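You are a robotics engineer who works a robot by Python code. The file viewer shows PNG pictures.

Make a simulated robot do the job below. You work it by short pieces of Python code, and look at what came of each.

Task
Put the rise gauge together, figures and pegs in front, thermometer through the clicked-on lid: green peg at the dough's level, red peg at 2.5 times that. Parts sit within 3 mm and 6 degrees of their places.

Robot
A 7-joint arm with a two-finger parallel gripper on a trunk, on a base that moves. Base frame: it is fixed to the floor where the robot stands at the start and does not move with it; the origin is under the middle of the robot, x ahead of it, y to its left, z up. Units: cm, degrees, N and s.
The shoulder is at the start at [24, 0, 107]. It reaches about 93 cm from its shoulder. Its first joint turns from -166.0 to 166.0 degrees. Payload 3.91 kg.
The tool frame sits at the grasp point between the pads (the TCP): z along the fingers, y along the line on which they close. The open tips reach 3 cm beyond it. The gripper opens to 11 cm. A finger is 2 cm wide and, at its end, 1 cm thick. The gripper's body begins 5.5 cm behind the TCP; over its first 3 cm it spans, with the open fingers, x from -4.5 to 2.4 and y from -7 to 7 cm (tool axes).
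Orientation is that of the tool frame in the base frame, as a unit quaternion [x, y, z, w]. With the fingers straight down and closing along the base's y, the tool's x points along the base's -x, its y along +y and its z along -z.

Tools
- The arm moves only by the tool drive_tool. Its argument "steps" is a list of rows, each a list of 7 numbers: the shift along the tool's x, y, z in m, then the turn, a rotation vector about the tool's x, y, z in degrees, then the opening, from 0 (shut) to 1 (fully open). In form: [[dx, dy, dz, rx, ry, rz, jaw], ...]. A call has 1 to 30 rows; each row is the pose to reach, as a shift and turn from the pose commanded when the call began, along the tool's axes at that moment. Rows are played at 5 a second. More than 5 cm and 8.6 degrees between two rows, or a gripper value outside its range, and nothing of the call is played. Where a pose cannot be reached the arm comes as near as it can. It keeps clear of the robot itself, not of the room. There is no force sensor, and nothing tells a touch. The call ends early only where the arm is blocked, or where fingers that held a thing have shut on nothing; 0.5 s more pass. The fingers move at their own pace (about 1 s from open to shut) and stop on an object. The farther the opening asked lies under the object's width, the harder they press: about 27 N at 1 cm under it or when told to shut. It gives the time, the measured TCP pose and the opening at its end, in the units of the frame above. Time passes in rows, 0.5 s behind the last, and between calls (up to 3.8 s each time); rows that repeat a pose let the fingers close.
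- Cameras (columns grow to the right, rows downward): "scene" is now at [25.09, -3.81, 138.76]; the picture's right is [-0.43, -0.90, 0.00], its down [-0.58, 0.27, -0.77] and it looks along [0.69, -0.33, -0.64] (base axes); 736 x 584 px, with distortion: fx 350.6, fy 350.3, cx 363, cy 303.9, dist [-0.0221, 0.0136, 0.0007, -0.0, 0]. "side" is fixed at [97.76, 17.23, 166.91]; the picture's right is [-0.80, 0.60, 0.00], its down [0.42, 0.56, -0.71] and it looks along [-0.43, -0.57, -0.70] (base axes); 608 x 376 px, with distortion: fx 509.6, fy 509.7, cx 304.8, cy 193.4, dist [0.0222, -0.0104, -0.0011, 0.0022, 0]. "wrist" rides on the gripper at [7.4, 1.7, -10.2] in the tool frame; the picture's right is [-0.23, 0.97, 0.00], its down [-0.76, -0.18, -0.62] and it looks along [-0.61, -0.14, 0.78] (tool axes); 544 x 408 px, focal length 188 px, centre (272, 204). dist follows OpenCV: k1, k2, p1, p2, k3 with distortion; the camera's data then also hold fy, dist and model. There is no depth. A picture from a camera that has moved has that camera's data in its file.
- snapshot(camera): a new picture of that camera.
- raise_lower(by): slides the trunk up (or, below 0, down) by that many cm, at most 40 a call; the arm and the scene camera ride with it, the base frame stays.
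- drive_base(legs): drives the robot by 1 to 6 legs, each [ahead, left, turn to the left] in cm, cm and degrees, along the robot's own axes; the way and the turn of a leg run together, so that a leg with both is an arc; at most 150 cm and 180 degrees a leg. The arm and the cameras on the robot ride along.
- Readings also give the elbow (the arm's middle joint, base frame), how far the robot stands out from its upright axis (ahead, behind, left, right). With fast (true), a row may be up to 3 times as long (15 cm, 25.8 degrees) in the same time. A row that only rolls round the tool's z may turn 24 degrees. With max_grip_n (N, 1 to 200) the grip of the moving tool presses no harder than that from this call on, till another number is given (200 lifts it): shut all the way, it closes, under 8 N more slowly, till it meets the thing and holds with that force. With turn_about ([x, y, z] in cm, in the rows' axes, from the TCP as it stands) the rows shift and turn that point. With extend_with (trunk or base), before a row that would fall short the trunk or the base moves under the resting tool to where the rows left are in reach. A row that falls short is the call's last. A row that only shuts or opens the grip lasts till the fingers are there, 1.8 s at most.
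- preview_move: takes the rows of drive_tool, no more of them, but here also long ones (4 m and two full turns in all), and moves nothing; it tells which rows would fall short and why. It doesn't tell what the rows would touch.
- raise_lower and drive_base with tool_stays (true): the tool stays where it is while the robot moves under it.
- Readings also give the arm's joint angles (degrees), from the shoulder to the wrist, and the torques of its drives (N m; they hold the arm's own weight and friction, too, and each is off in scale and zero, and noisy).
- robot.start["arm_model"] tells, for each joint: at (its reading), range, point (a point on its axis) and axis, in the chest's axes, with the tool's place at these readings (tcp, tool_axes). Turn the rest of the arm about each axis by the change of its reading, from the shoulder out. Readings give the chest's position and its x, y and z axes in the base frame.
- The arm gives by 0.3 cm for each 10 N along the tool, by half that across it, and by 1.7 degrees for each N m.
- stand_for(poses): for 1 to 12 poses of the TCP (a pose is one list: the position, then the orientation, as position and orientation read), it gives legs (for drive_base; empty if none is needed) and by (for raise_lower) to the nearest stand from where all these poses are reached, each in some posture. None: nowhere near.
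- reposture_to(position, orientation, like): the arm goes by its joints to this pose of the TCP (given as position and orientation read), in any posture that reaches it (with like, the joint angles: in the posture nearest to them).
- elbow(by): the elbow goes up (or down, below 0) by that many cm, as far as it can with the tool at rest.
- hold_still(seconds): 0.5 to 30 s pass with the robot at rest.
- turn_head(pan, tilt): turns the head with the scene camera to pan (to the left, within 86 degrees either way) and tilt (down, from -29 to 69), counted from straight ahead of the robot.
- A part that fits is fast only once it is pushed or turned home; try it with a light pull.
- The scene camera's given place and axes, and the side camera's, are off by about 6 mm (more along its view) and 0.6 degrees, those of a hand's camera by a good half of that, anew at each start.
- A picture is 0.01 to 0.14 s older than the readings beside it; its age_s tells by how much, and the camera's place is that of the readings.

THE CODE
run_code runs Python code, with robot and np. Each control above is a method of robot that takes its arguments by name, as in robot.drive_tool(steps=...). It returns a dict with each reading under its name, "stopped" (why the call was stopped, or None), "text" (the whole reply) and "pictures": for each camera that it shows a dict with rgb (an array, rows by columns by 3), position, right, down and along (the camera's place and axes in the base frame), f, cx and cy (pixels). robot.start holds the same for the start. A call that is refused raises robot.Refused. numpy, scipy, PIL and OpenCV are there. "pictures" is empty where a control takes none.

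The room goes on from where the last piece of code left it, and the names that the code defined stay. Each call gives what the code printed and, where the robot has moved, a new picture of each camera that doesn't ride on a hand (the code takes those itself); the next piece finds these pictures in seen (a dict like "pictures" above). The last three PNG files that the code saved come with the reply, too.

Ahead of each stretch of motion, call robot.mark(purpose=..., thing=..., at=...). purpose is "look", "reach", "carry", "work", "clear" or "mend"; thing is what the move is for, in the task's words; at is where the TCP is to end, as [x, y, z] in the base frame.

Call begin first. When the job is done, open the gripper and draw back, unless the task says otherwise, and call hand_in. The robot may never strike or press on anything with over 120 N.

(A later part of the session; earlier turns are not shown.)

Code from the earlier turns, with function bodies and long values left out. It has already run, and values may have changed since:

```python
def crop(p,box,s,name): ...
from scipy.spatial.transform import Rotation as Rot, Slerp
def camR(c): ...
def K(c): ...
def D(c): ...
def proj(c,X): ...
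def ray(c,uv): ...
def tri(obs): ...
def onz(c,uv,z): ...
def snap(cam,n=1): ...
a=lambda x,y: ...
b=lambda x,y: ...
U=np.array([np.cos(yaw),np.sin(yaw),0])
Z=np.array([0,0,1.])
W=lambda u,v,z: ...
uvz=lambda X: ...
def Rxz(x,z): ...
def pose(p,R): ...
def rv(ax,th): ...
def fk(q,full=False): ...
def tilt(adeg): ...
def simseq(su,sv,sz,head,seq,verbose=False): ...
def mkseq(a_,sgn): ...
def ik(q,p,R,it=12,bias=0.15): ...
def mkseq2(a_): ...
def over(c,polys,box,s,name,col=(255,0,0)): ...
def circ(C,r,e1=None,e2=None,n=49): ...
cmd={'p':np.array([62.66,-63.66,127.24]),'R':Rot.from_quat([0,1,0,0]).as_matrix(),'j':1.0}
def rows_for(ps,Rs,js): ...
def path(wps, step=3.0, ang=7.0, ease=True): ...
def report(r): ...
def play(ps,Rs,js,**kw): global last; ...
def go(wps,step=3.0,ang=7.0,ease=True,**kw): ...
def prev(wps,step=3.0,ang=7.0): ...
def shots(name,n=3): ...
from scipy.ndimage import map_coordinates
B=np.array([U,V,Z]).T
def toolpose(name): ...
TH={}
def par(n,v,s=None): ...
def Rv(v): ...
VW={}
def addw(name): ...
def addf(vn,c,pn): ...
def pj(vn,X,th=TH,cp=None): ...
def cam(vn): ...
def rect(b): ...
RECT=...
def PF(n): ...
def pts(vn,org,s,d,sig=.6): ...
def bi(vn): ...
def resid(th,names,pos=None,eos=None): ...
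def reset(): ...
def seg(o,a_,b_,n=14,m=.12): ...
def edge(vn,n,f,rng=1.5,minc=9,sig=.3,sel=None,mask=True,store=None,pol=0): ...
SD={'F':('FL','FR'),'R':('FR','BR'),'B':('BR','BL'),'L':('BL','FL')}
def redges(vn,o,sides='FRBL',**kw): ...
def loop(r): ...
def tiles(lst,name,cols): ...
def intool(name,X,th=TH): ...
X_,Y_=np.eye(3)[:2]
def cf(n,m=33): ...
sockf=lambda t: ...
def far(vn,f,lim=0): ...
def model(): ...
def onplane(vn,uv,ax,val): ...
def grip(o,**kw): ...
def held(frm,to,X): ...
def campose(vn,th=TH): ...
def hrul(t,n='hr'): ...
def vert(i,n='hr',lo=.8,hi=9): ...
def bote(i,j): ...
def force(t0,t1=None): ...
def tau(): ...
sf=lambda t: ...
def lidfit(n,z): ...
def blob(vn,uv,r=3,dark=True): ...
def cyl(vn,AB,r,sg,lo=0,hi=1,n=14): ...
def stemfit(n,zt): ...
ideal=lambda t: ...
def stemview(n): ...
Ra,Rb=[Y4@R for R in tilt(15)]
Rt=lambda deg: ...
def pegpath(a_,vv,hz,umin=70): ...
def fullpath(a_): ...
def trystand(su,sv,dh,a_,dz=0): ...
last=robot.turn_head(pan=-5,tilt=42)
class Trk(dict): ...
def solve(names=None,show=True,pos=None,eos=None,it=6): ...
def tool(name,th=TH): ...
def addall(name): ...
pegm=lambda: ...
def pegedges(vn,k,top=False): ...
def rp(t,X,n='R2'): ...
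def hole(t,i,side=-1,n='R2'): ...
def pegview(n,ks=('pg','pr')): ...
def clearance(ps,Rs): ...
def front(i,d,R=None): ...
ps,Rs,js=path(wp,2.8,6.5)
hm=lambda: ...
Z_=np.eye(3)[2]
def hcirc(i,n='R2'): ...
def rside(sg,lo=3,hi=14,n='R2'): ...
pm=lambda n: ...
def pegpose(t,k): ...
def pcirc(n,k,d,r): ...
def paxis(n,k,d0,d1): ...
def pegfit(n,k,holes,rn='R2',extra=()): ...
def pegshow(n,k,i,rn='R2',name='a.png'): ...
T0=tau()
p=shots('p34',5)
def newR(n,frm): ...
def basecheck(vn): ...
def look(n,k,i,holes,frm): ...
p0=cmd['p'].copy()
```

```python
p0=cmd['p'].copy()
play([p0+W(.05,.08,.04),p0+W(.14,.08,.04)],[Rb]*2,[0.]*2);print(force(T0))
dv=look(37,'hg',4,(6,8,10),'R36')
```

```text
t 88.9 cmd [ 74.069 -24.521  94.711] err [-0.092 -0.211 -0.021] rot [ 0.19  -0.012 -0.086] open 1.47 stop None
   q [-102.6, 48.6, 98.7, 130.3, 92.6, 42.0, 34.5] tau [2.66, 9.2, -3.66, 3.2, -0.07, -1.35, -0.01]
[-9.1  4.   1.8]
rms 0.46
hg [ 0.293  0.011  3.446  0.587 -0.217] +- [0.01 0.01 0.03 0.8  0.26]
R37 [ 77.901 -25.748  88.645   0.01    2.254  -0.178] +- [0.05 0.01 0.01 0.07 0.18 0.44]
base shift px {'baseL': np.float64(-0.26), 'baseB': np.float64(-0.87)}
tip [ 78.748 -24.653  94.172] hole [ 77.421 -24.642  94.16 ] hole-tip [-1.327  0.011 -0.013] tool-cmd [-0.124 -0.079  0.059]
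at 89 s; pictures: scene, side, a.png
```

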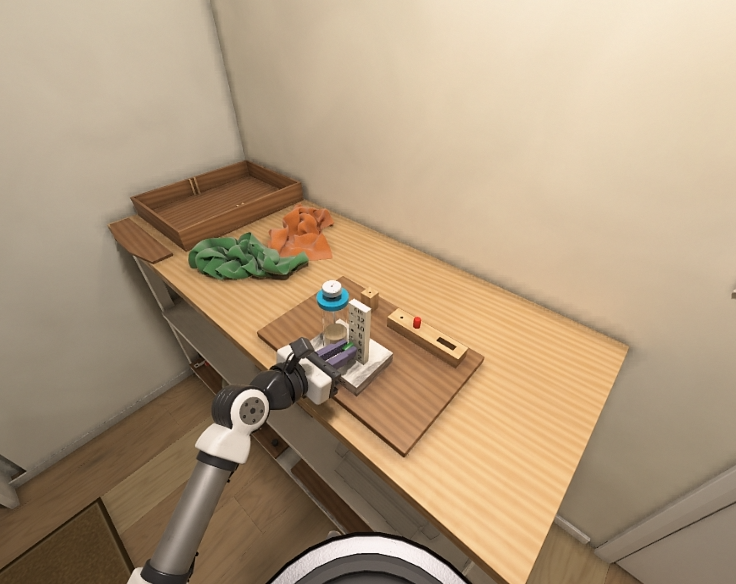

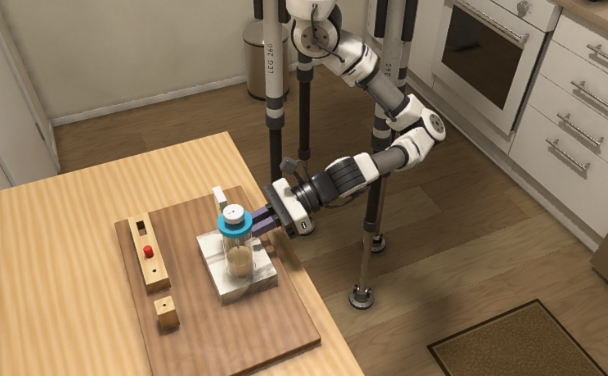

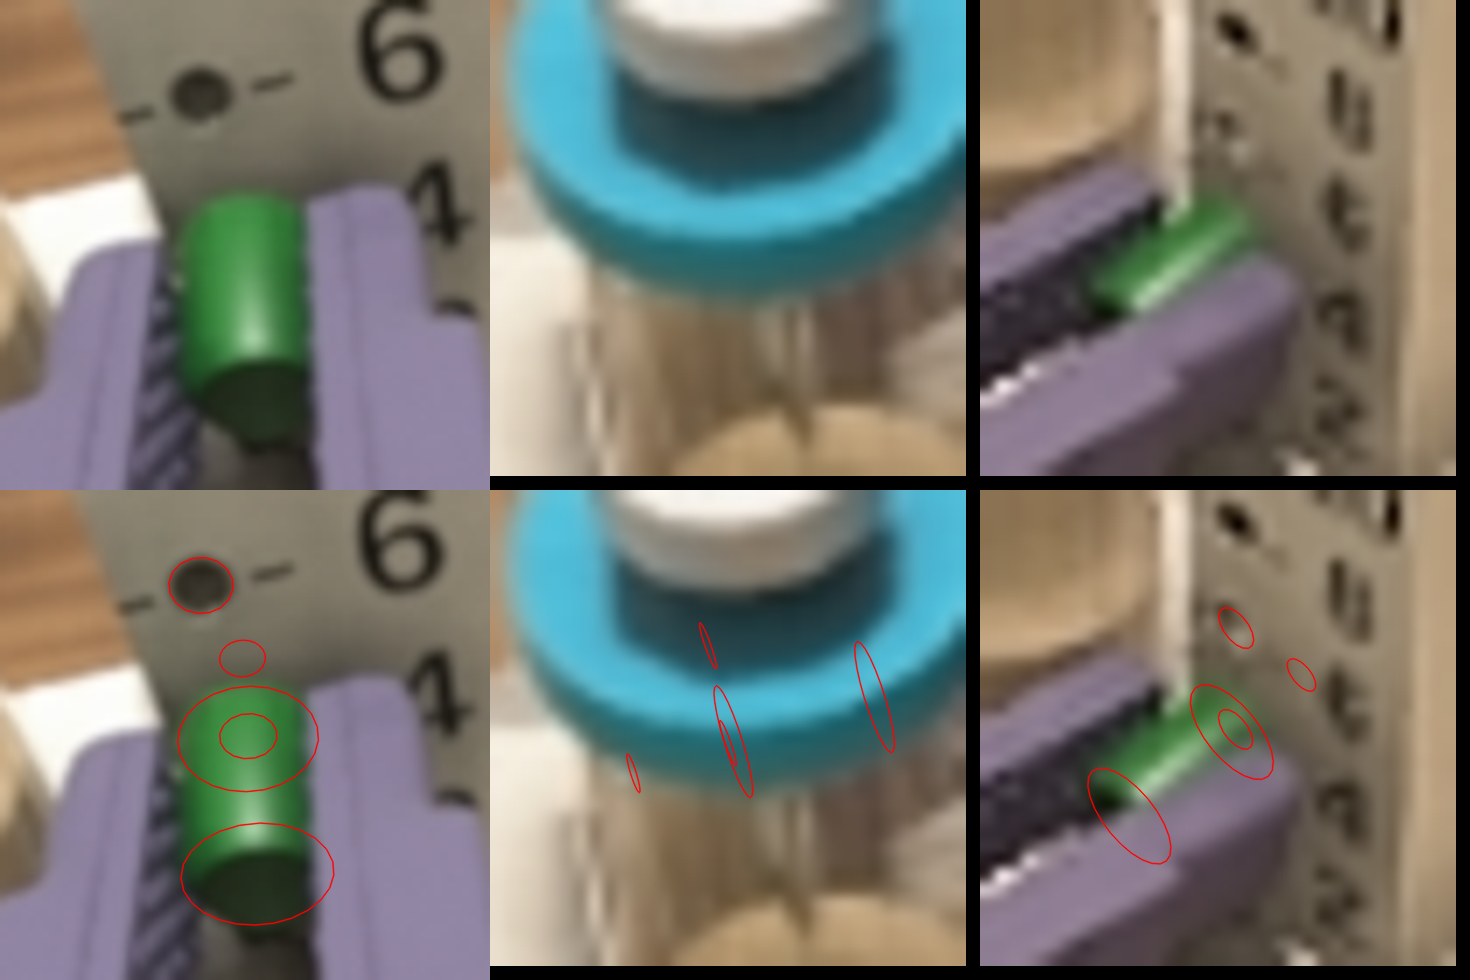

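```python
p0=cmd['p'].copy()
play([p0+W(-d,-.1*min(1,d/.3),-.02) for d in(.2,.42,.62)],[Rb]*3,[0.]*3);print(force(T0))
def refitbase(n,name):
    # the base may have slid: give it a new pose from here on
    old=RECT['base'];prevn=BASEN[-1];par(name,TH[prevn],[.5,.5,.003,2,.003,.003]);BASEN.append(name)
BASEN=['base']
def addbase(name):
    par(name,TH[BASEN[-1]],[.5,.5,.003,2,.003,.003]);RECT[name]=lambda t:rect(t[name]);BASEN.append(name)
def look(n,k,i,holes,frm,held=True):
    N='p%d'%n;p=shots(N,4);p['load']=1;addall(N);rn='R%d'%n;newR(rn,frm);bn='B%d'%n;addbase(bn);w,S,D_='w'+N,'S%d'%n,'D%d'%n
    best=None
    for tl in np.arange(-2.5,2.6,.25):
        TH[rn][4]=tl;g_=VW[D_]['c']['rgb'][...,2].astype(float);r_=RECT[rn](TH);s_=np.linspace(.05,.95,6)
        X=np.array([r_[0]+x*(r_[1]-r_[0])+y*(r_[3]-r_[0]) for x in s_ for y in s_]);uv=pj(D_,X);sc=map_coordinates(g_,[uv[:,1],uv[:,0]],order=1).mean()
        if best is None or sc>best[0]: best=(sc,tl)
    TH[rn][4]=best[1]
    for rng in(3,2,1.2):
        for j in holes: edge(w,'hc%d'%j,hcirc(j,rn),rng=min(rng,2.5),minc=4)
        edge(w,'rs1',rside(1,5.5,n=rn),minc=3,rng=rng);edge(w,'rs-1',rside(-1,n=rn),minc=4,rng=rng);redges(w,bn,'RL',rng=rng);redges(w,'rack','R',rng=rng)
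        edge(w,'bB',seg(bn,'BR','BL',n=40,m=.02),sel=np.arange(40)<5,rng=rng);edge(w,'rF',seg('rack','FR','FL',n=20,m=.02),sel=np.arange(20)<8,rng=rng)
        redges(S,bn,'RB');redges(D_,bn,'LBF');redges(S,'rack','FLR');redges(S,'board','RB',sig=.5)
        for s_ in 'FRBL':
            for v in(S,D_,w): edge(v,rn+s_,seg(rn,*SD[s_],n=6,m=.28),rng=min(rng,2))
        solve(['t'+N,'x'+S,rn,bn],show=[rn,bn] if rng<1.5 else False)
    if held: return pegshow(n,k,i,rn)
dv=look(38,'hg',4,(6,8,10),'R37')
```

```text
t 89.8 cmd [ 73.449 -24.621  94.691] err [ 0.207 -0.048  0.039] rot [ 0.151 -0.107  0.172] open 1.47 stop None
   q [-103.5, 48.6, 99.1, 130.6, 92.1, 42.0, 34.9] tau [-0.07, 11.5, -4.73, 3.75, -0.3, -0.73, -0.02]
[ 2.3 -0.2  0.3]
rms 0.35
R38 [ 77.918 -25.741  88.629   0.086  -0.165   0.02 ] +- [0.04 0.02 0.01 0.07 0.17 0.43]
B38 [ 77.933 -22.686  90.778   0.401  10.978  14.993] +- [0.01 0.01 0.   0.1  0.   0.  ]
tip [ 78.441 -24.687  94.154] hole [ 77.202 -24.645  94.121] hole-tip [-1.239  0.042 -0.033] tool-cmd [ 0.188 -0.03   0.051]
at 90 s; pictures: scene, side, a.png
```

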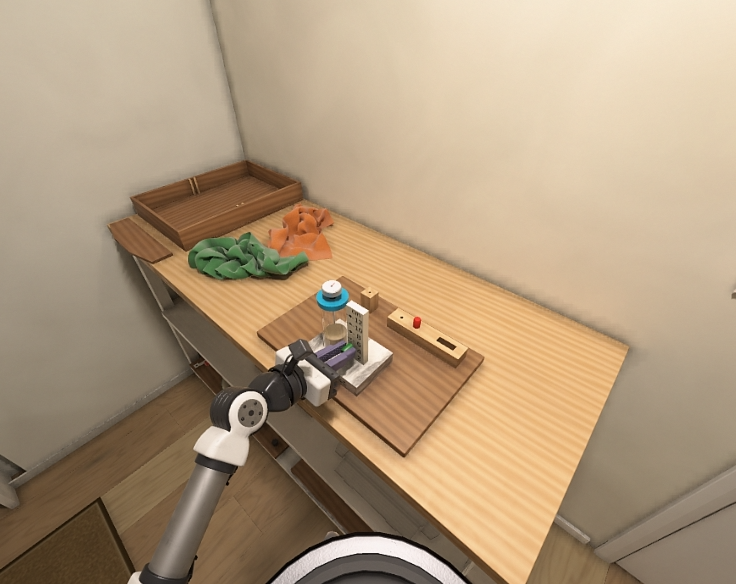

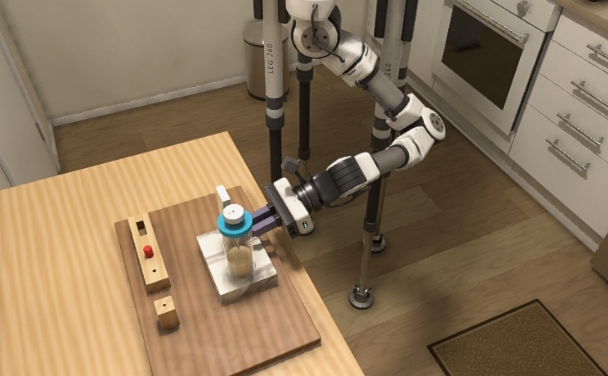

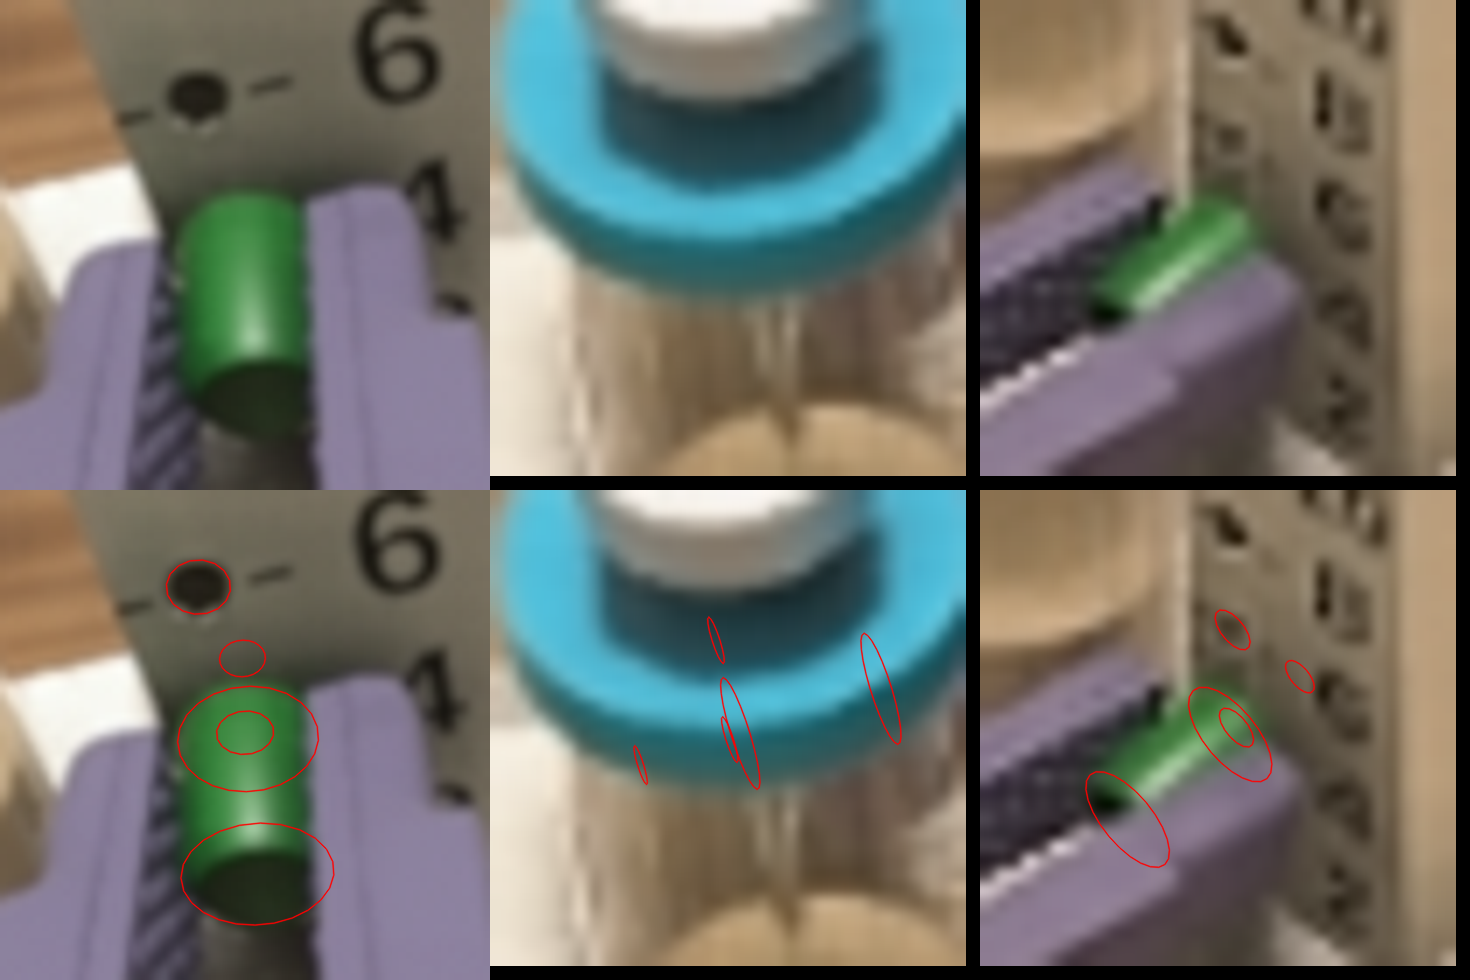

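```python
p0=cmd['p'].copy()
play([p0+W(.15,.02,0),p0+W(.3,.03,0)],[Rb]*2,[0.]*2);print(force(T0))
robot.mark(purpose='clear',thing='green peg',at=(p0+W(-3.5,0,.5)).tolist())
grip(2.7)
dv=look(39,'hg',4,(6,8,10),'R38')
go([(p0+W(-3.5,0,.5),None,2.9)],step=1.5)
look(40,'hg',4,(6,8,10,12),'R39',False)
def pegat(i,rn): return [rp(TH,circ([-.7-d,TH['ho'][0],TH['ho'][1]+i-2],.785,Y_,Z_),rn) for d in(0,2)]
tiles([over(cam(v),m,bx,s,None) for m in([],pegat(4,'R40')) for v,bx,s in(('wp40',(235,110,305,180),7),('S40',(330,330,365,365),14))],'b.png',2)
```

```text
t 90.5 cmd [ 73.749 -24.591  94.691] err [0.077 0.031 0.029] rot [ 0.13  -0.109  0.012] open 1.47 stop None
   q [-102.9, 48.6, 98.9, 130.4, 92.3, 41.9, 34.7] tau [1.23, 10.46, -4.52, 3.89, -0.15, -1.1, -0.08]
[-2.8  1.6  0.4]
t 91.3 cmd [ 73.749 -24.591  94.691] err [ 0.115 -0.002  0.029] rot [ 0.13  -0.109  0.012] open 2.68 stop None
   q [-102.9, 48.6, 98.9, 130.4, 92.5, 41.8, 34.6] tau [0.62, 11.05, -5.13, 3.74, -0.22, -1.16, -0.06]
rms 0.34
R39 [ 77.959 -25.733  88.622   0.004  -0.108   0.164] +- [0.04 0.02 0.01 0.07 0.17 0.43]
B39 [ 77.933 -22.677  90.778   0.407  10.978  14.994] +- [0.01 0.01 0.   0.1  0.   0.  ]
tip [ 78.704 -24.657  94.168] hole [ 77.246 -24.631  94.112] hole-tip [-1.458  0.025 -0.056] tool-cmd [ 0.151 -0.02   0.065]
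t 92.8 cmd [ 69.949 -24.621  95.191] err [ 0.151 -0.083 -0.061] rot [ 0.22  -0.1    0.082] open 2.96 stop None
   q [-110.1, 49.9, 100.0, 132.2, 85.7, 44.4, 40.1] tau [1.12, 10.69, -5.2, 3.44, -0.31, -1.01, -0.05]
rms 0.36
R40 [ 78.004 -25.734  88.62    0.021  -0.235   0.149] +- [0.05 0.02 0.01 0.07 0.19 0.45]
B40 [ 77.934 -22.68   90.778   0.362  10.978  14.994] +- [0.01 0.01 0.   0.11 0.   0.  ]
at 93 s; pictures: scene, side, a.png, b.png
```

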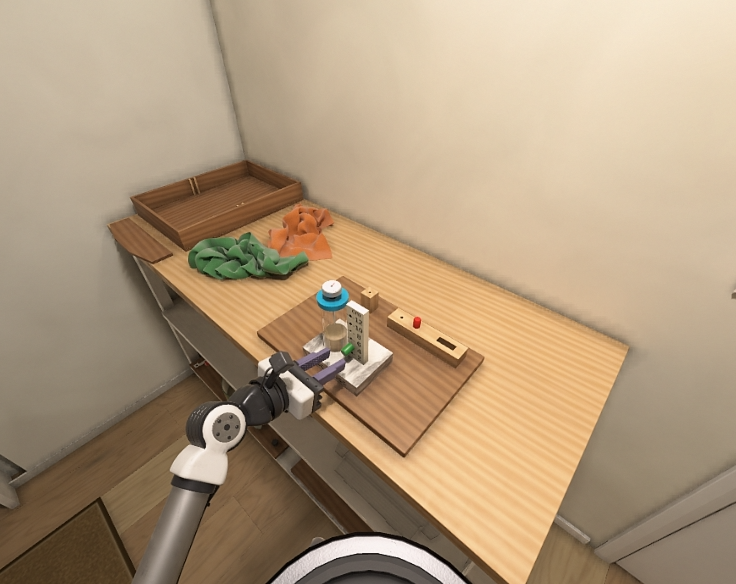

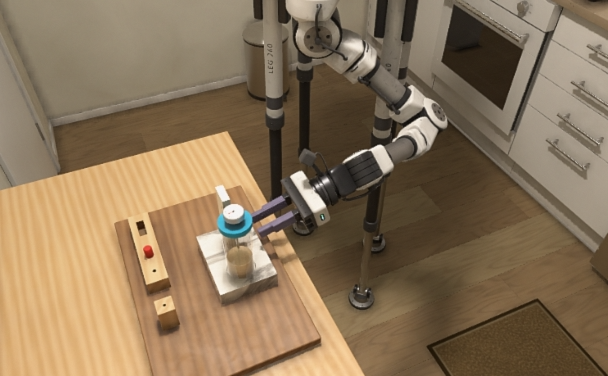

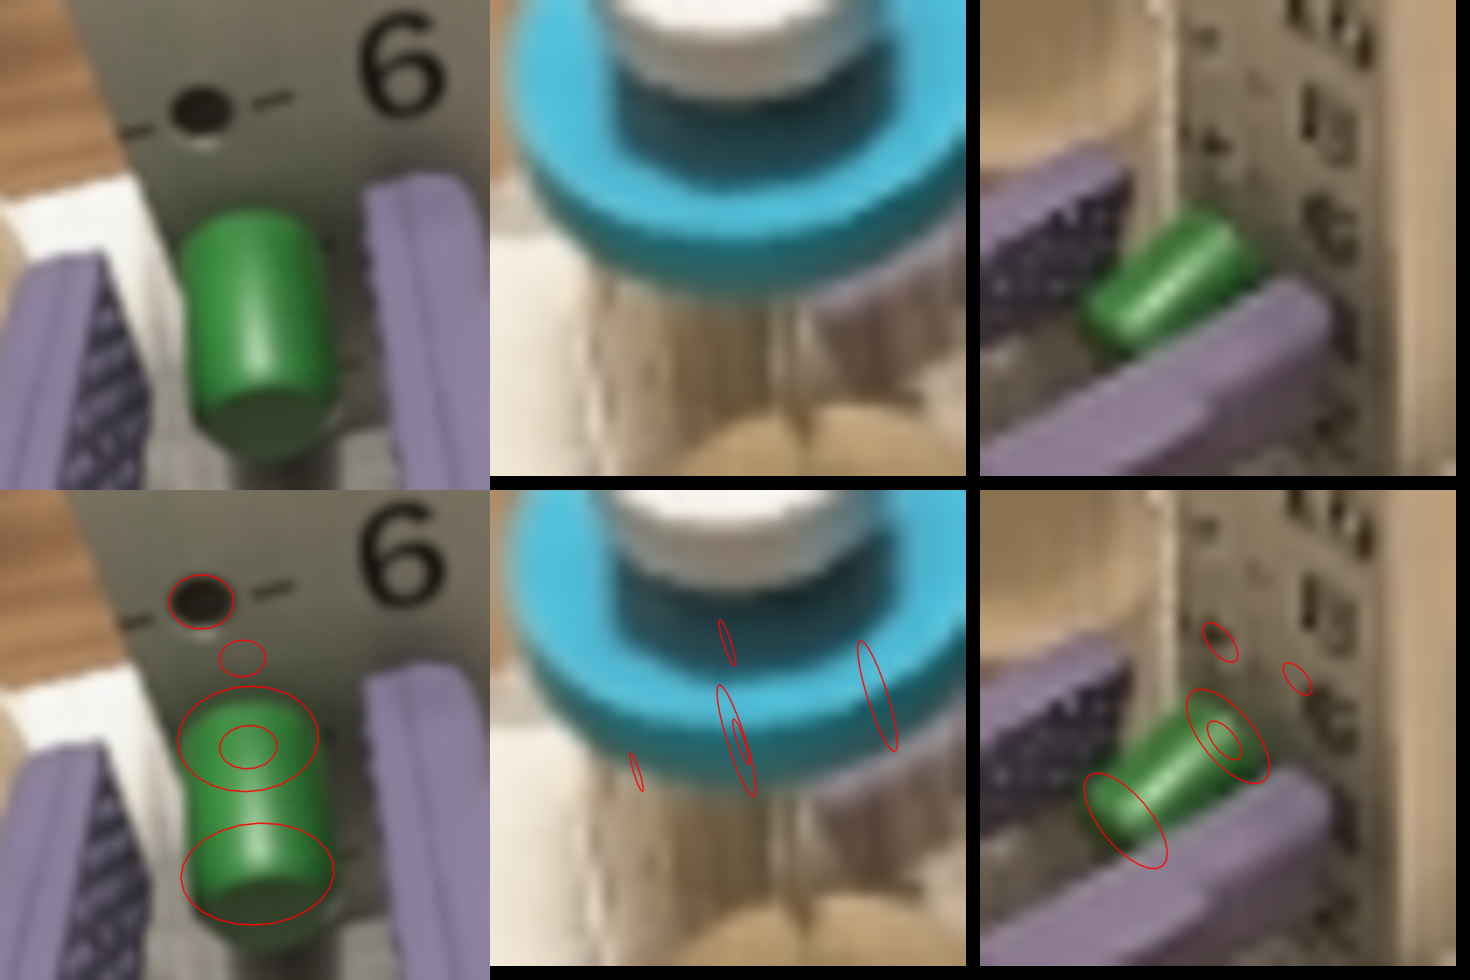

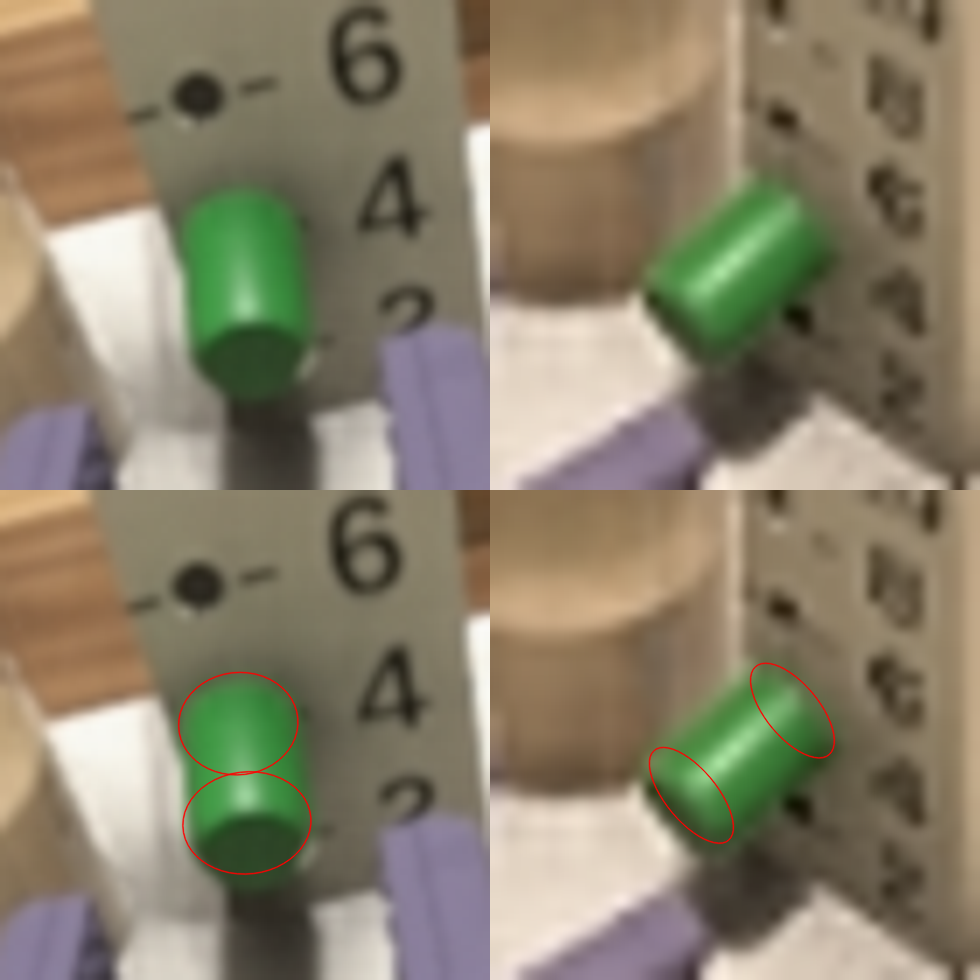

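```python
def pegin(k,i,views,show=True):
    # gap, dv, dz at the shoulder, droop, yaw; radius, length
    par(k,[.05,0,-.02,3,0,.79,2.0],[.3,.05,.04,6,6,.015,.02]);st={}
    def pose_(t,rn):
        a_=Rv([0,-t[k][3],t[k][4]])@np.array([-1.,0,0]);s=np.array([-.7-t[k][0],t['ho'][0]+t[k][1],t['ho'][1]+i-2+t[k][2]]);return s,a_
    def cc(rn,d):
        def f(t):
            s,a_=pose_(t,rn);b1=np.cross(Z_,a_);b1/=np.linalg.norm(b1);return rp(t,circ(s+d*t[k][6]*a_,t[k][5],b1,np.cross(a_,b1),33),rn)
        return f
    def ab(rn):
        def f(t):
            s,a_=pose_(t,rn);X=rp(t,[s+.25*a_,s+1.75*a_],rn);return X[0],X[1]
        return f
    for v,rn in views:
        c=dict(VW[v]['c']);im=c['rgb'].astype(float)
    for it in range(3):
        for v,rn in views:
            A,B_=pj(v,np.array(ab(rn)(TH)));dr=(B_-A)/np.linalg.norm(B_-A)
            for d,sg in((0,-1),(1,1)):
                uv=pj(v,cc(rn,d)(TH));o=(uv-uv[:-1].mean(0))@dr;o/=np.abs(o).max()
                edge(v,'c%d'%d,cc(rn,d),sel=(sg*o>.3) if (d==0 or v[0]!='w') else np.abs(o)>.3,rng=1.5,minc=3,store=st,mask=False,sig=.3 if v[0]=='w' else .5)
            for sg in(-1,1): edge(v,'s%d'%sg,cyl(v,ab(rn),lambda t:t[k][5],sg,0,1,8),rng=1.5,minc=3,store=st,mask=False,sig=.3 if v[0]=='w' else .5)
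        solve([k],pos=[],eos=st,show=it==2)
    L=[]
    for v,rn in views:
        hw,s=(30,8) if v[0]=='w' else (15,16);c=pj(v,np.mean(ab(rn)(TH),0))[0].round().astype(int)
        L.append(over(cam(v),[cc(rn,0)(TH),cc(rn,1)(TH)],(c[0]-hw,c[1]-hw,c[0]+hw,c[1]+hw),s,None))
    if show: tiles(L,'a.png',3)
pegin('gi',4,[('wp39','R39')],False);pegin('gi',4,[('wp40','R40')],False)
pegin('gi',4,[('wp39','R39'),('wp40','R40'),('S40','R40')])
```

```text
rms 0.5
gi [ 0.174 -0.015 -0.011  0.209  0.425  0.797  2.011] +- [0.04 0.01 0.04 0.84 0.54 0.01 0.02]
rms 0.46
gi [ 0.166  0.018 -0.02   1.689  1.347  0.79   2.001] +- [0.06 0.02 0.04 0.87 0.7  0.01 0.02]
rms 0.45
gi [ 0.147  0.007 -0.039  0.286  0.935  0.794  2.013] +- [0.04 0.01 0.03 0.69 0.45 0.01 0.02]
at 93 s; pictures: a.png
```

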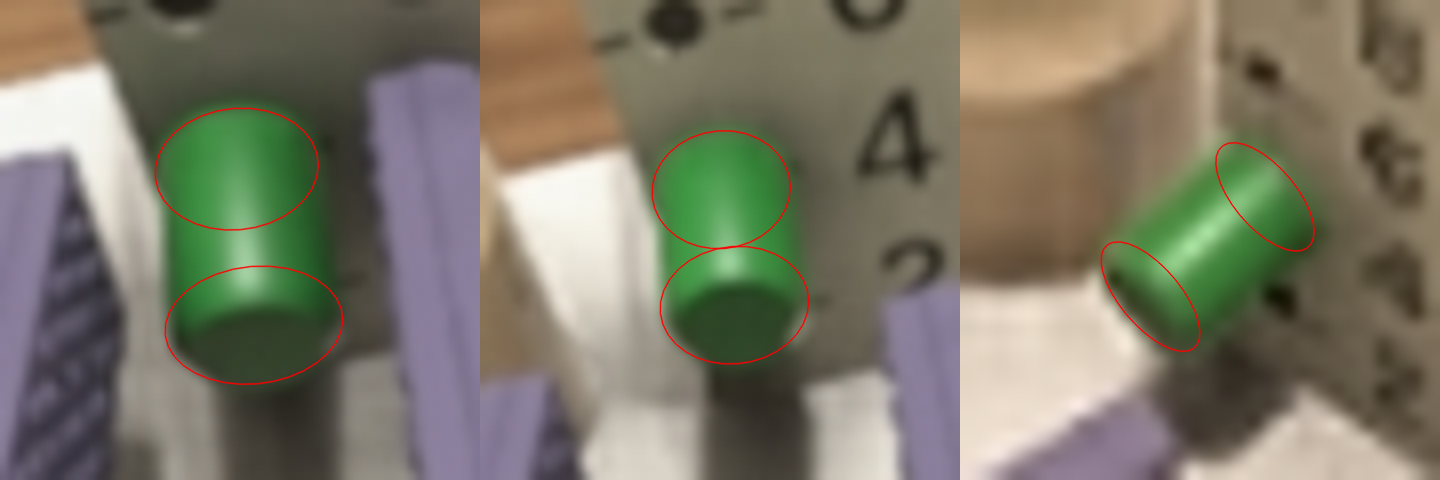

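```python
def simq(q,ps,Rs,bias=0):
    Rc=np.array(last['chest axes']).T;ch=np.array(last['chest position']);q=np.array(q,float);out=[]
    for p,R in zip(ps,Rs):
        q,e=ik(q,Rc.T@(p-ch),Rc.T@R,it=5,bias=bias);P_=fk(q,True)[2];el,wr=[uvz(ch+Rc@P_[i]) for i in(3,5)]
        X=el+np.outer(np.linspace(0,1,20),wr-el);d=np.linalg.norm(np.maximum(0,np.maximum([74.8,-27.8,80]-X,X-[81,-16.5,105.8])),axis=1).min()
        out.append((q.round(0),el.round(0),round(d,1)))
    return out
print(simq([-17.6,100.8,105.1,71.6,73.7,94.2,-3.4],ps,Rs)[-1])
g=TH['pr'];Gr=W(g[0],g[1],92.25)-2.0*Ra[:,2]
wp=[(W(68.6,-24.7,100),Rt(86),None),(W(69.5,-25,109),Rt(68),None),(W(80,-26.5,113.2),Rt(40),None),(W(90,-28.8,107),Rt(13),None)]
ps,Rs,js=path(wp,3,7);print(clearance(ps,Rs));sq=simq(last['joint angles'],ps,Rs);print([s[2] for s in sq],sq[-1]);t_=robot.preview_move(steps=rows_for(ps,Rs,js))['text'];print(t_)
```

```text
(array([-109.,   53.,  101.,  132.,   84.,   42.,   41.]), array([ 20., -43.,  92.]), np.float64(24.7))
[1.7 2.5 2.5 2.5 2.4 2.7 2.8 3.3 3.9 4.5 5.  5.9 7.2 8.3 8.1]
[np.float64(25.1), np.float64(25.6), np.float64(25.5), np.float64(25.7), np.float64(26.3), np.float64(26.7), np.float64(26.4), np.float64(26.0), np.float64(25.9), np.float64(26.1), np.float64(25.9), np.float64(25.1), np.float64(23.8), np.float64(22.3), np.float64(21.4)] (array([-31., 111.,  91.,  91.,  69.,  91., -11.]), array([ 55., -25., 127.]), np.float64(21.4))
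every row is in reach
at 93 s; pictures: scene, side
```

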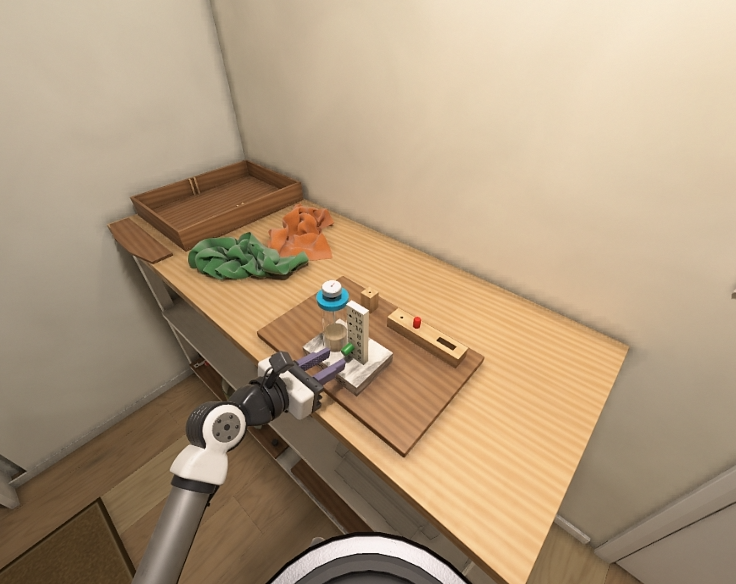

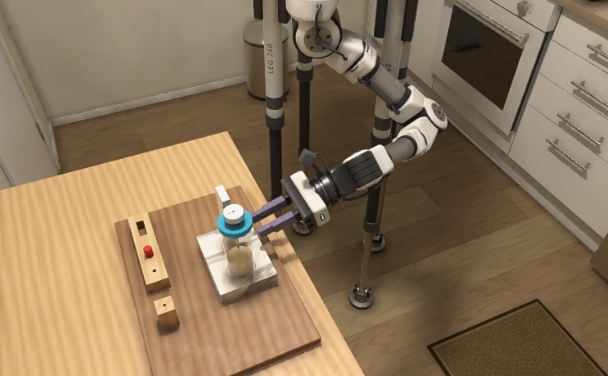

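```python
Gr=W(g[0],g[1],92.3)-2.0*Ra[:,2]
ps,Rs,js=path(wp+[(Gr+2.6*Z,Ra,3.0)],3,7);sq=simq(last['joint angles'],ps,Rs);print(clearance(ps,Rs).min(),min(s[2] for s in sq))
robot.mark(purpose='reach',thing='red peg',at=Gr.tolist())
play(ps,Rs,js)
def pegview(n,ks=('pr',)):
    p=shots('p%d'%n);p['load']=1;addall('p%d'%n);w='wp%d'%n
    for rng in(2.5,1.3):
        redges(w,'rack','BLFR',rng=rng)
        for k in ks: pegedges(w,k)
        solve(['tp%d'%n],show=False)
    e=tool('p%d'%n)[0]-uvz(cmd['p']);print('tool',tool('p%d'%n)[0],'tool-cmd',e,'rot',Rot.from_matrix(tool('p%d'%n)[1]@(B.T@cmd['R']).T).as_rotvec(degrees=True))
    tiles([over(cam(w),pegm()[2:]+model()[2:3],(170,70,380,240),4,None),over(cam('D%d'%n),[],(115,215,175,283),10,None)],'a.png',2)
    return e
e=pegview(41);T0=tau()
```

```text
1.7 13.2
t 96.8 cmd [ 93.259 -29.309  96.832] err [0.06  0.147 0.038] rot [ 0.052 -0.072 -0.066] open 2.96 stop None
   q [-17.9, 101.2, 100.1, 77.2, 74.3, 97.6, -9.7] tau [0.53, 26.39, -6.92, -1.49, 0.1, 0.18, -0.08]
tool [ 93.363 -29.232  96.774] tool-cmd [ 0.104  0.077 -0.058] rot [ 0.052 -0.018 -0.051]
at 97 s; pictures: scene, side, a.png
```

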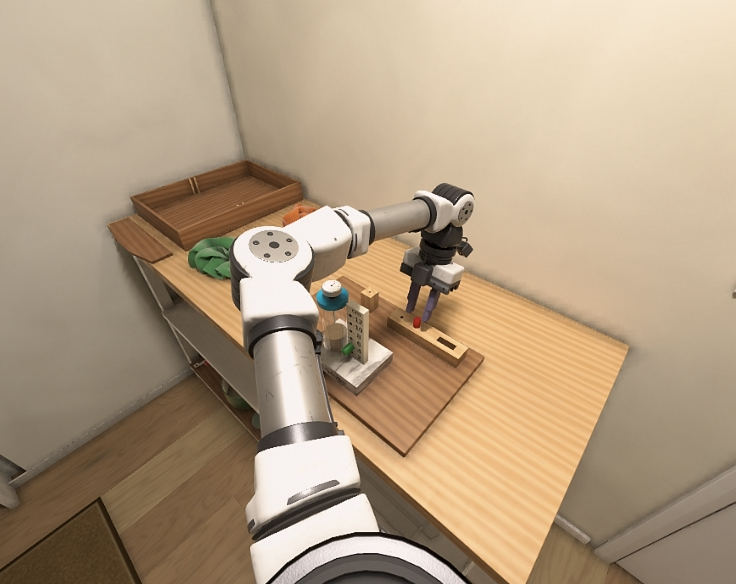

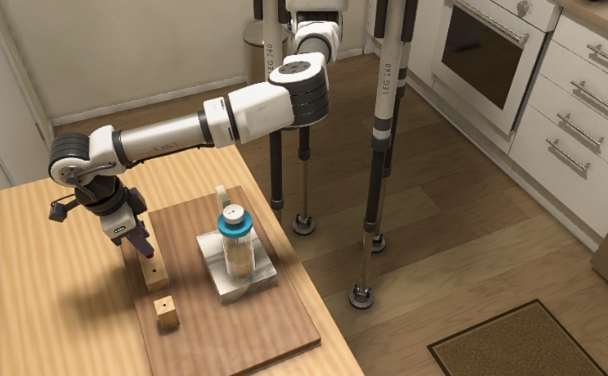

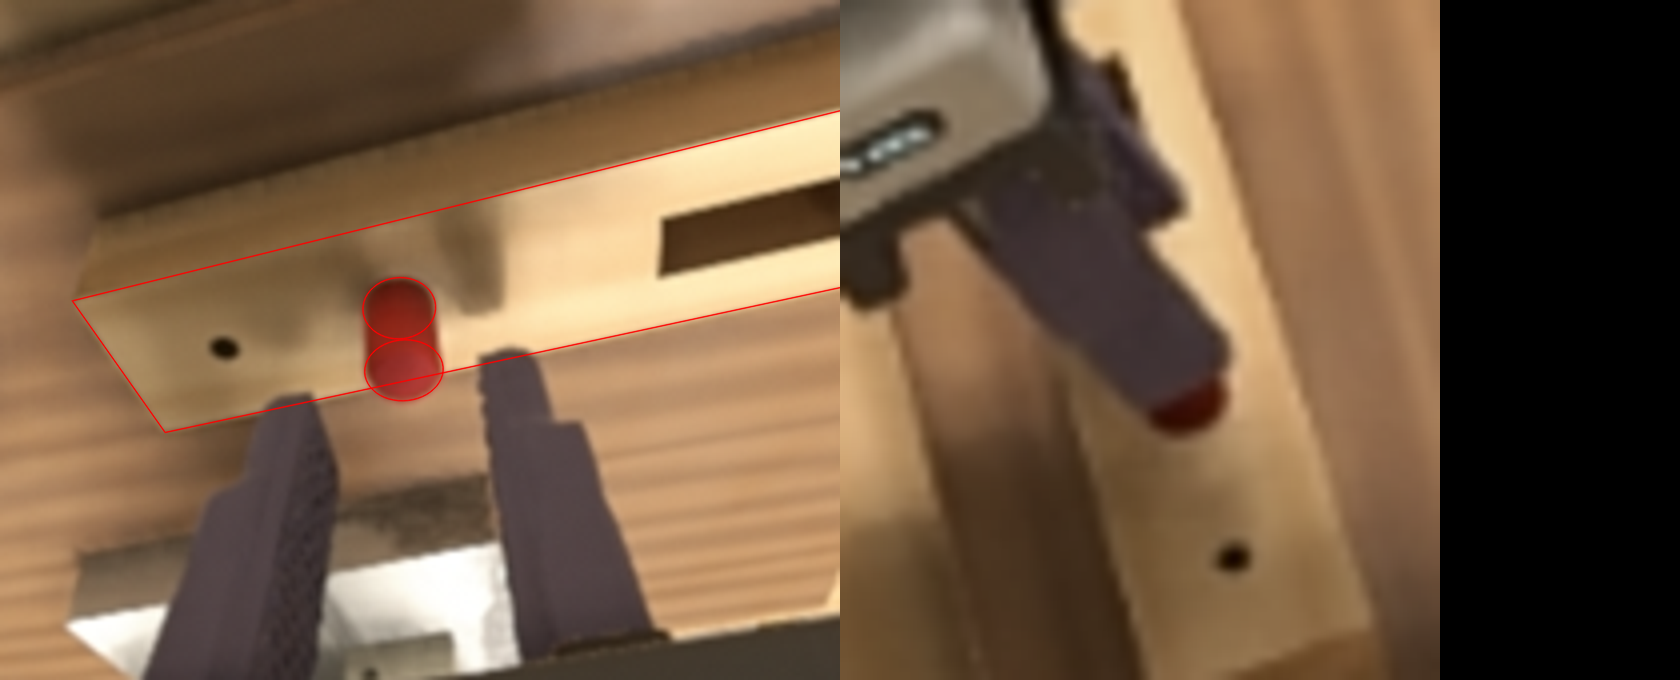

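```python
Gc=Gr-W(*e)*.8
go([(Gc,Ra,2.8)],step=1.2);print(force(T0))
grip(0)
assert 1.3<last['opening']<1.7
e=pegview(42,())
p_,R_=tool('p42');sh=R_.T@(np.r_[TH['pr'][:2],TH['rack'][2]]-p_);print(sh);sh[1]=.01
Rb2=rv(Z,np.radians(.6))@Rb;Fw=rv(Z,np.radians(.3))@U
front=lambda i,d:W(*hole(TH,i,-1,'R40'))-d*Fw-Rb2@sh
wp=[(Gc+3.5*Z,Ra,None),(W(90.5,-28.6,106),Rt(12),None),(W(80,-26.4,113.2),Rt(40),None),(W(69.8,-25,109.8),Rt(68),None),(front(10,5.0)+3*Z,Rt(86),None),(front(10,3.3)-W(.12,0,.04),Rb2,None)]
ps,Rs,js=path(wp,2.8,6.5);print(len(ps),clearance(ps,Rs));t_=robot.preview_move(steps=rows_for(ps,Rs,js))['text'];print(t_)
assert clearance(ps,Rs)[:-2].min()>1.2 and 'every' in t_
robot.mark(purpose='carry',thing='red peg',at=front(10,0).tolist())
play(ps,Rs,js);T0=tau()
par('hred',np.r_[sh,0,0],[.05,.02,.06,1.0,.3])
def heldfit(n,k):
    N='p%d'%n;w,S,D_='w'+N,'S%d'%n,'D%d'%n
    for it in range(2):
        f=pcirc(N,k,0,.785);X=f(TH);up=X[:,2]-X[:-1,2].mean()
        edge(w,'ps',f,sel=up>.45,rng=1.2,mask=False);edge(w,'pe',pcirc(N,k,-2,.785),sel=up<-.5,rng=1.2,mask=False)
        for v in(S,D_):
            fs=[cyl(v,paxis(N,k,-1.6,-.3),lambda t:.785,sg,0,1,5) for sg in(-1,1)];f=max(fs,key=lambda f:f(TH)[0,2]);edge(v,'pu',f,rng=1.2,mask=False,sig=.5)
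        solve([k],show=it==1)
look(43,'hred',10,(10,12),'R40',False);heldfit(43,'hred');dv=pegshow(43,'hred',10,'R43')
over(cam('wp43'),[loop(RECT[n](TH)) for n in('R43','B43','rack')]+[hcirc(j,'R43')(TH) for j in(10,12)],(150,0,400,240),4,'b.png');
```

```text
t 98.0 cmd [ 93.176 -29.37   94.278] err [ 0.041 -0.029  0.102] rot [-0.049 -0.197 -0.053] open 2.96 stop None
   q [-17.9, 99.4, 101.5, 78.0, 75.7, 95.6, -10.3] tau [0.98, 25.12, -6.45, -1.75, 0.12, 0.16, -0.01]
[ 0.1 -0.1  1.8]
t 98.8 cmd [ 93.176 -29.37   94.278] err [0.043 0.013 0.082] rot [ 0.064 -0.185 -0.068] open 1.45 stop None
   q [-17.9, 99.4, 101.5, 78.0, 75.7, 95.6, -10.2] tau [0.72, 25.79, -6.76, -1.66, -0.02, 0.25, -0.02]
tool [ 93.255 -29.364  94.263] tool-cmd [ 0.079  0.006 -0.015] rot [ 0.037 -0.111 -0.075]
[ 0.394 -0.052  3.483]
19 [9.1 9.1 8.5 7.9 7.8 8.1 6.9 5.6 4.8 4.4 3.9 3.5 3.2 3.1 2.7 2.3 2.3 1.5 0.7]
every row is in reach
t 103.1 cmd [ 70.367 -24.655 100.589] err [ 0.102 -0.192 -0.089] rot [ 0.158 -0.035  0.311] open 1.45 stop None
   q [-105.1, 49.1, 89.7, 135.7, 89.2, 49.1, 29.0] tau [0.99, 11.95, -5.07, 2.79, -0.27, -1.15, 0.0]
rms 0.32
R43 [ 78.007 -25.739  88.611   0.027  -0.22    0.032] +- [0.06 0.02 0.01 0.08 0.22 0.4 ]
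B43 [ 77.935 -22.689  90.778   0.355  10.978  14.995] +- [0.01 0.01 0.   0.11 0.   0.  ]
rms 0.44
hred [ 0.397  0.016  3.449  0.145 -0.049] +- [0.02 0.01 0.04 0.91 0.29]
tip [ 75.314 -24.718 100.077] hole [ 77.262 -24.641 100.1  ] hole-tip [1.948 0.077 0.024] tool-cmd [ 0.111 -0.084 -0.009]
at 103 s; pictures: scene, side, a.png, b.png
```

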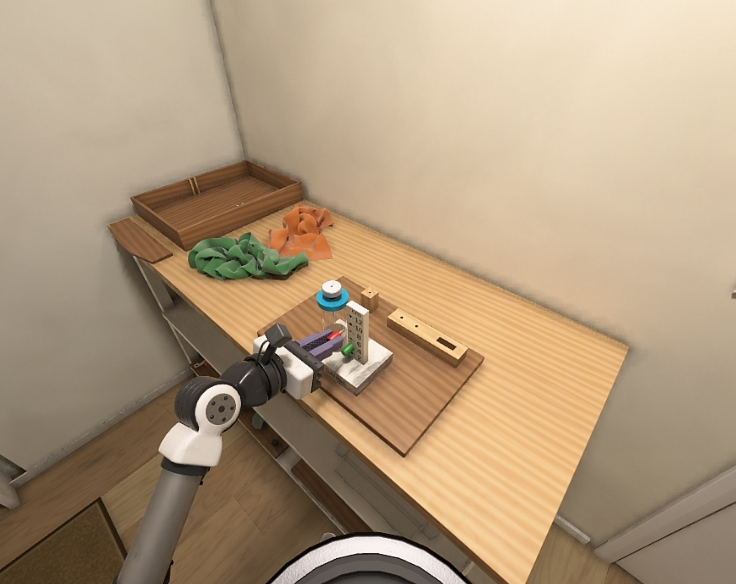

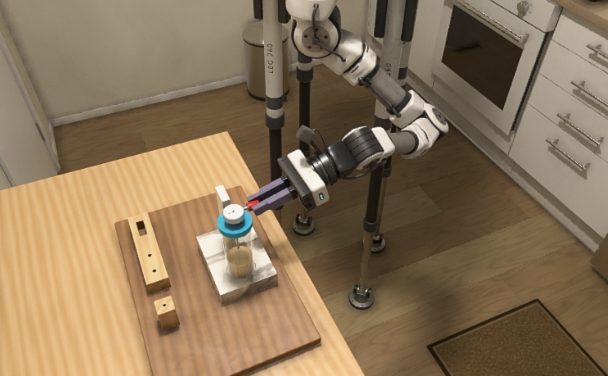

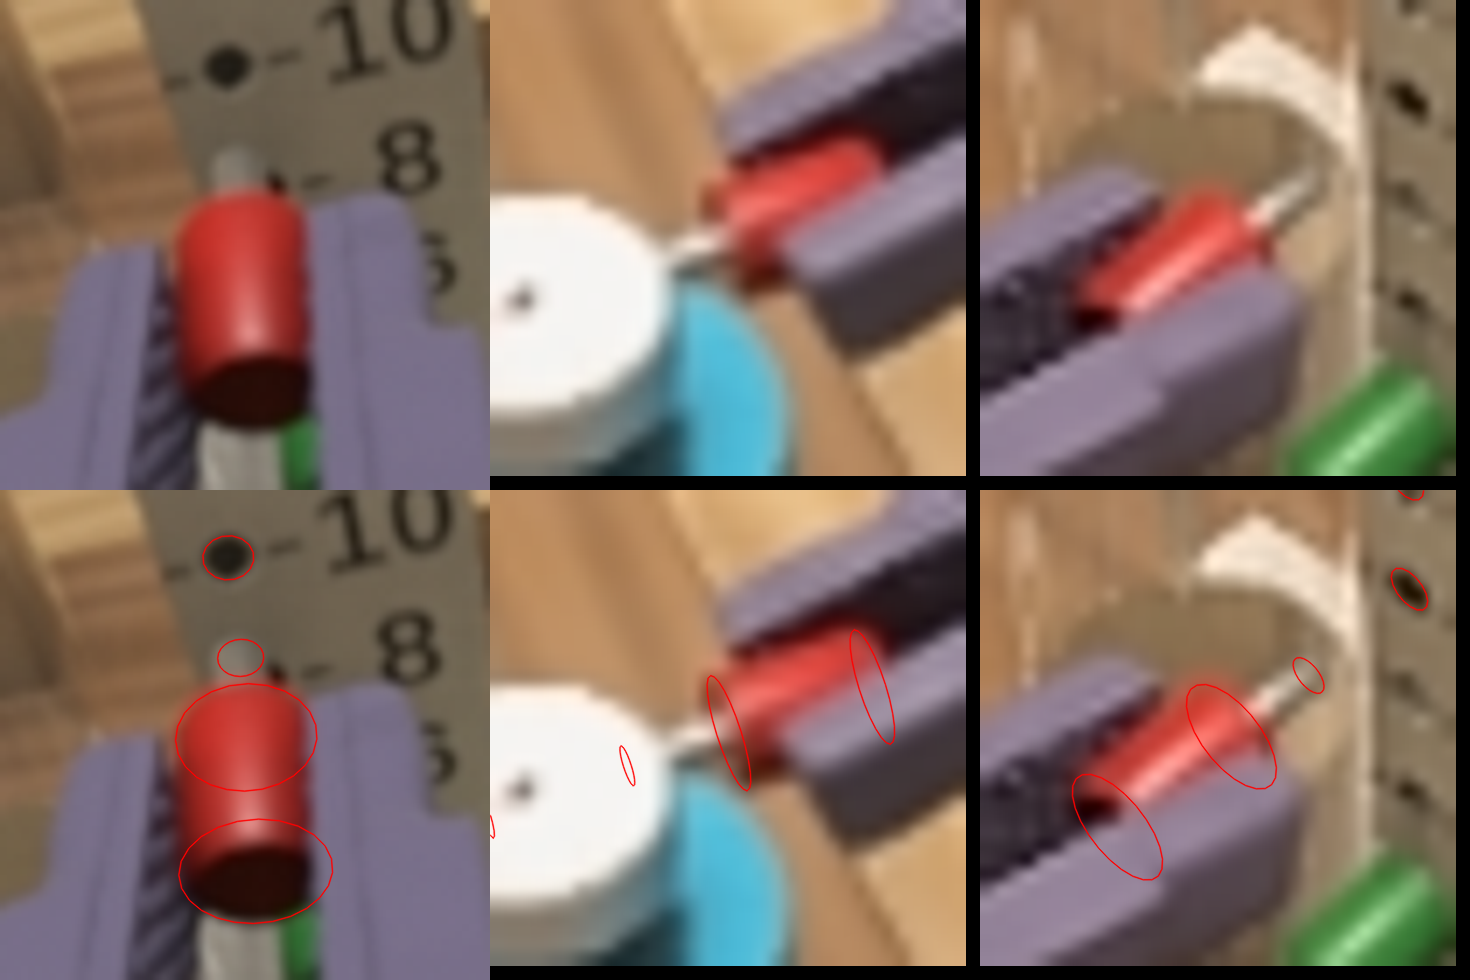

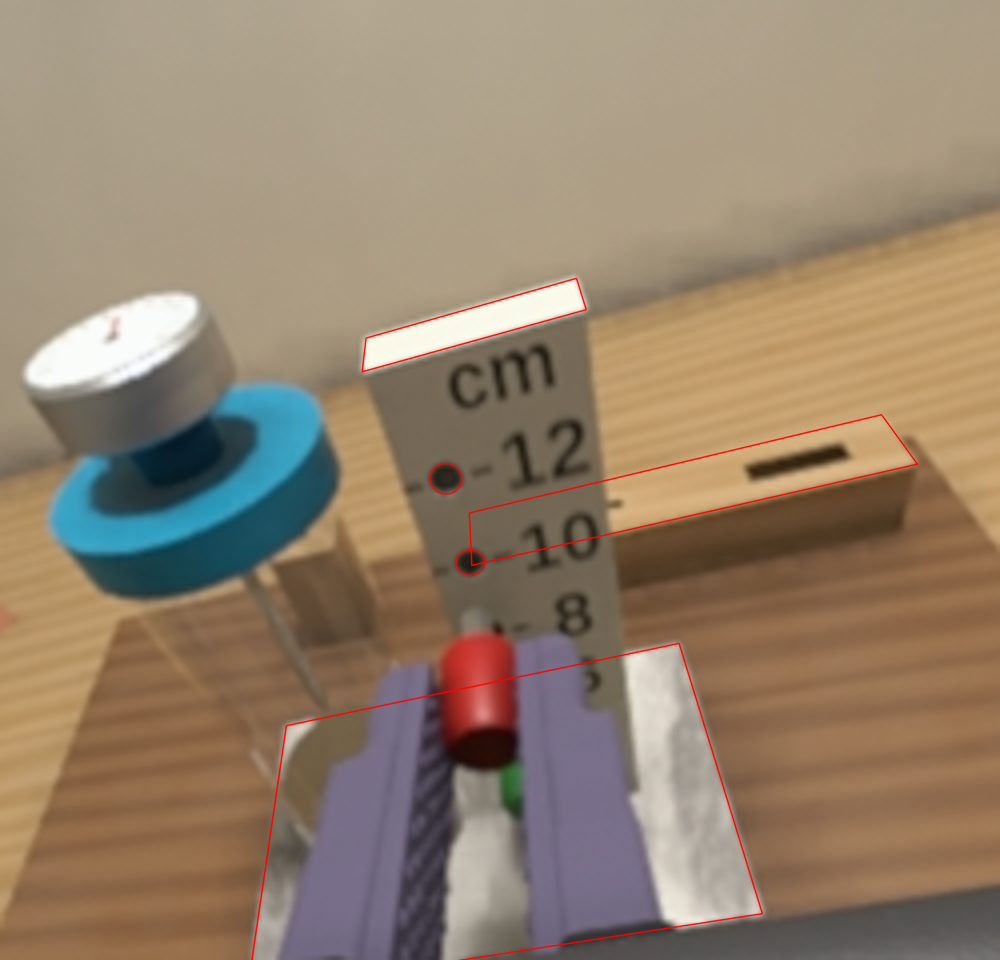

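```python
p0=cmd['p'].copy()
go([(p0+W(.7,.055,-.02),None,None),(p0+W(dv[0]-.35,.06,-.02),None,None)],step=.45,ease=False);T0=tau()
look(44,'hred',10,(12,),'R43',False);heldfit(44,'hred');dv=pegshow(44,'hred',10,'R44')
```

```text
t 104.2 cmd [ 71.966 -24.595 100.569] err [ 0.141 -0.107 -0.029] rot [ 0.068 -0.045  0.241] open 1.45 stop None
   q [-101.7, 49.3, 89.2, 135.0, 91.9, 47.9, 26.4] tau [0.26, 12.17, -5.18, 2.84, -0.13, -1.39, -0.07]
rms 0.33
R44 [ 78.023 -25.744  88.608   0.062  -0.263  -0.099] +- [0.06 0.02 0.01 0.08 0.21 0.4 ]
B44 [ 77.935 -22.687  90.777   0.397  10.978  14.995] +- [0.01 0.01 0.   0.11 0.   0.  ]
rms 0.45
hred [ 0.412  0.022  3.43   0.334 -0.05 ] +- [0.02 0.01 0.03 0.88 0.28]
tip [ 76.864 -24.673 100.081] hole [ 77.272 -24.651 100.098] hole-tip [0.408 0.022 0.017] tool-cmd [ 0.078 -0.088 -0.007]
at 104 s; pictures: scene, side, a.png
```

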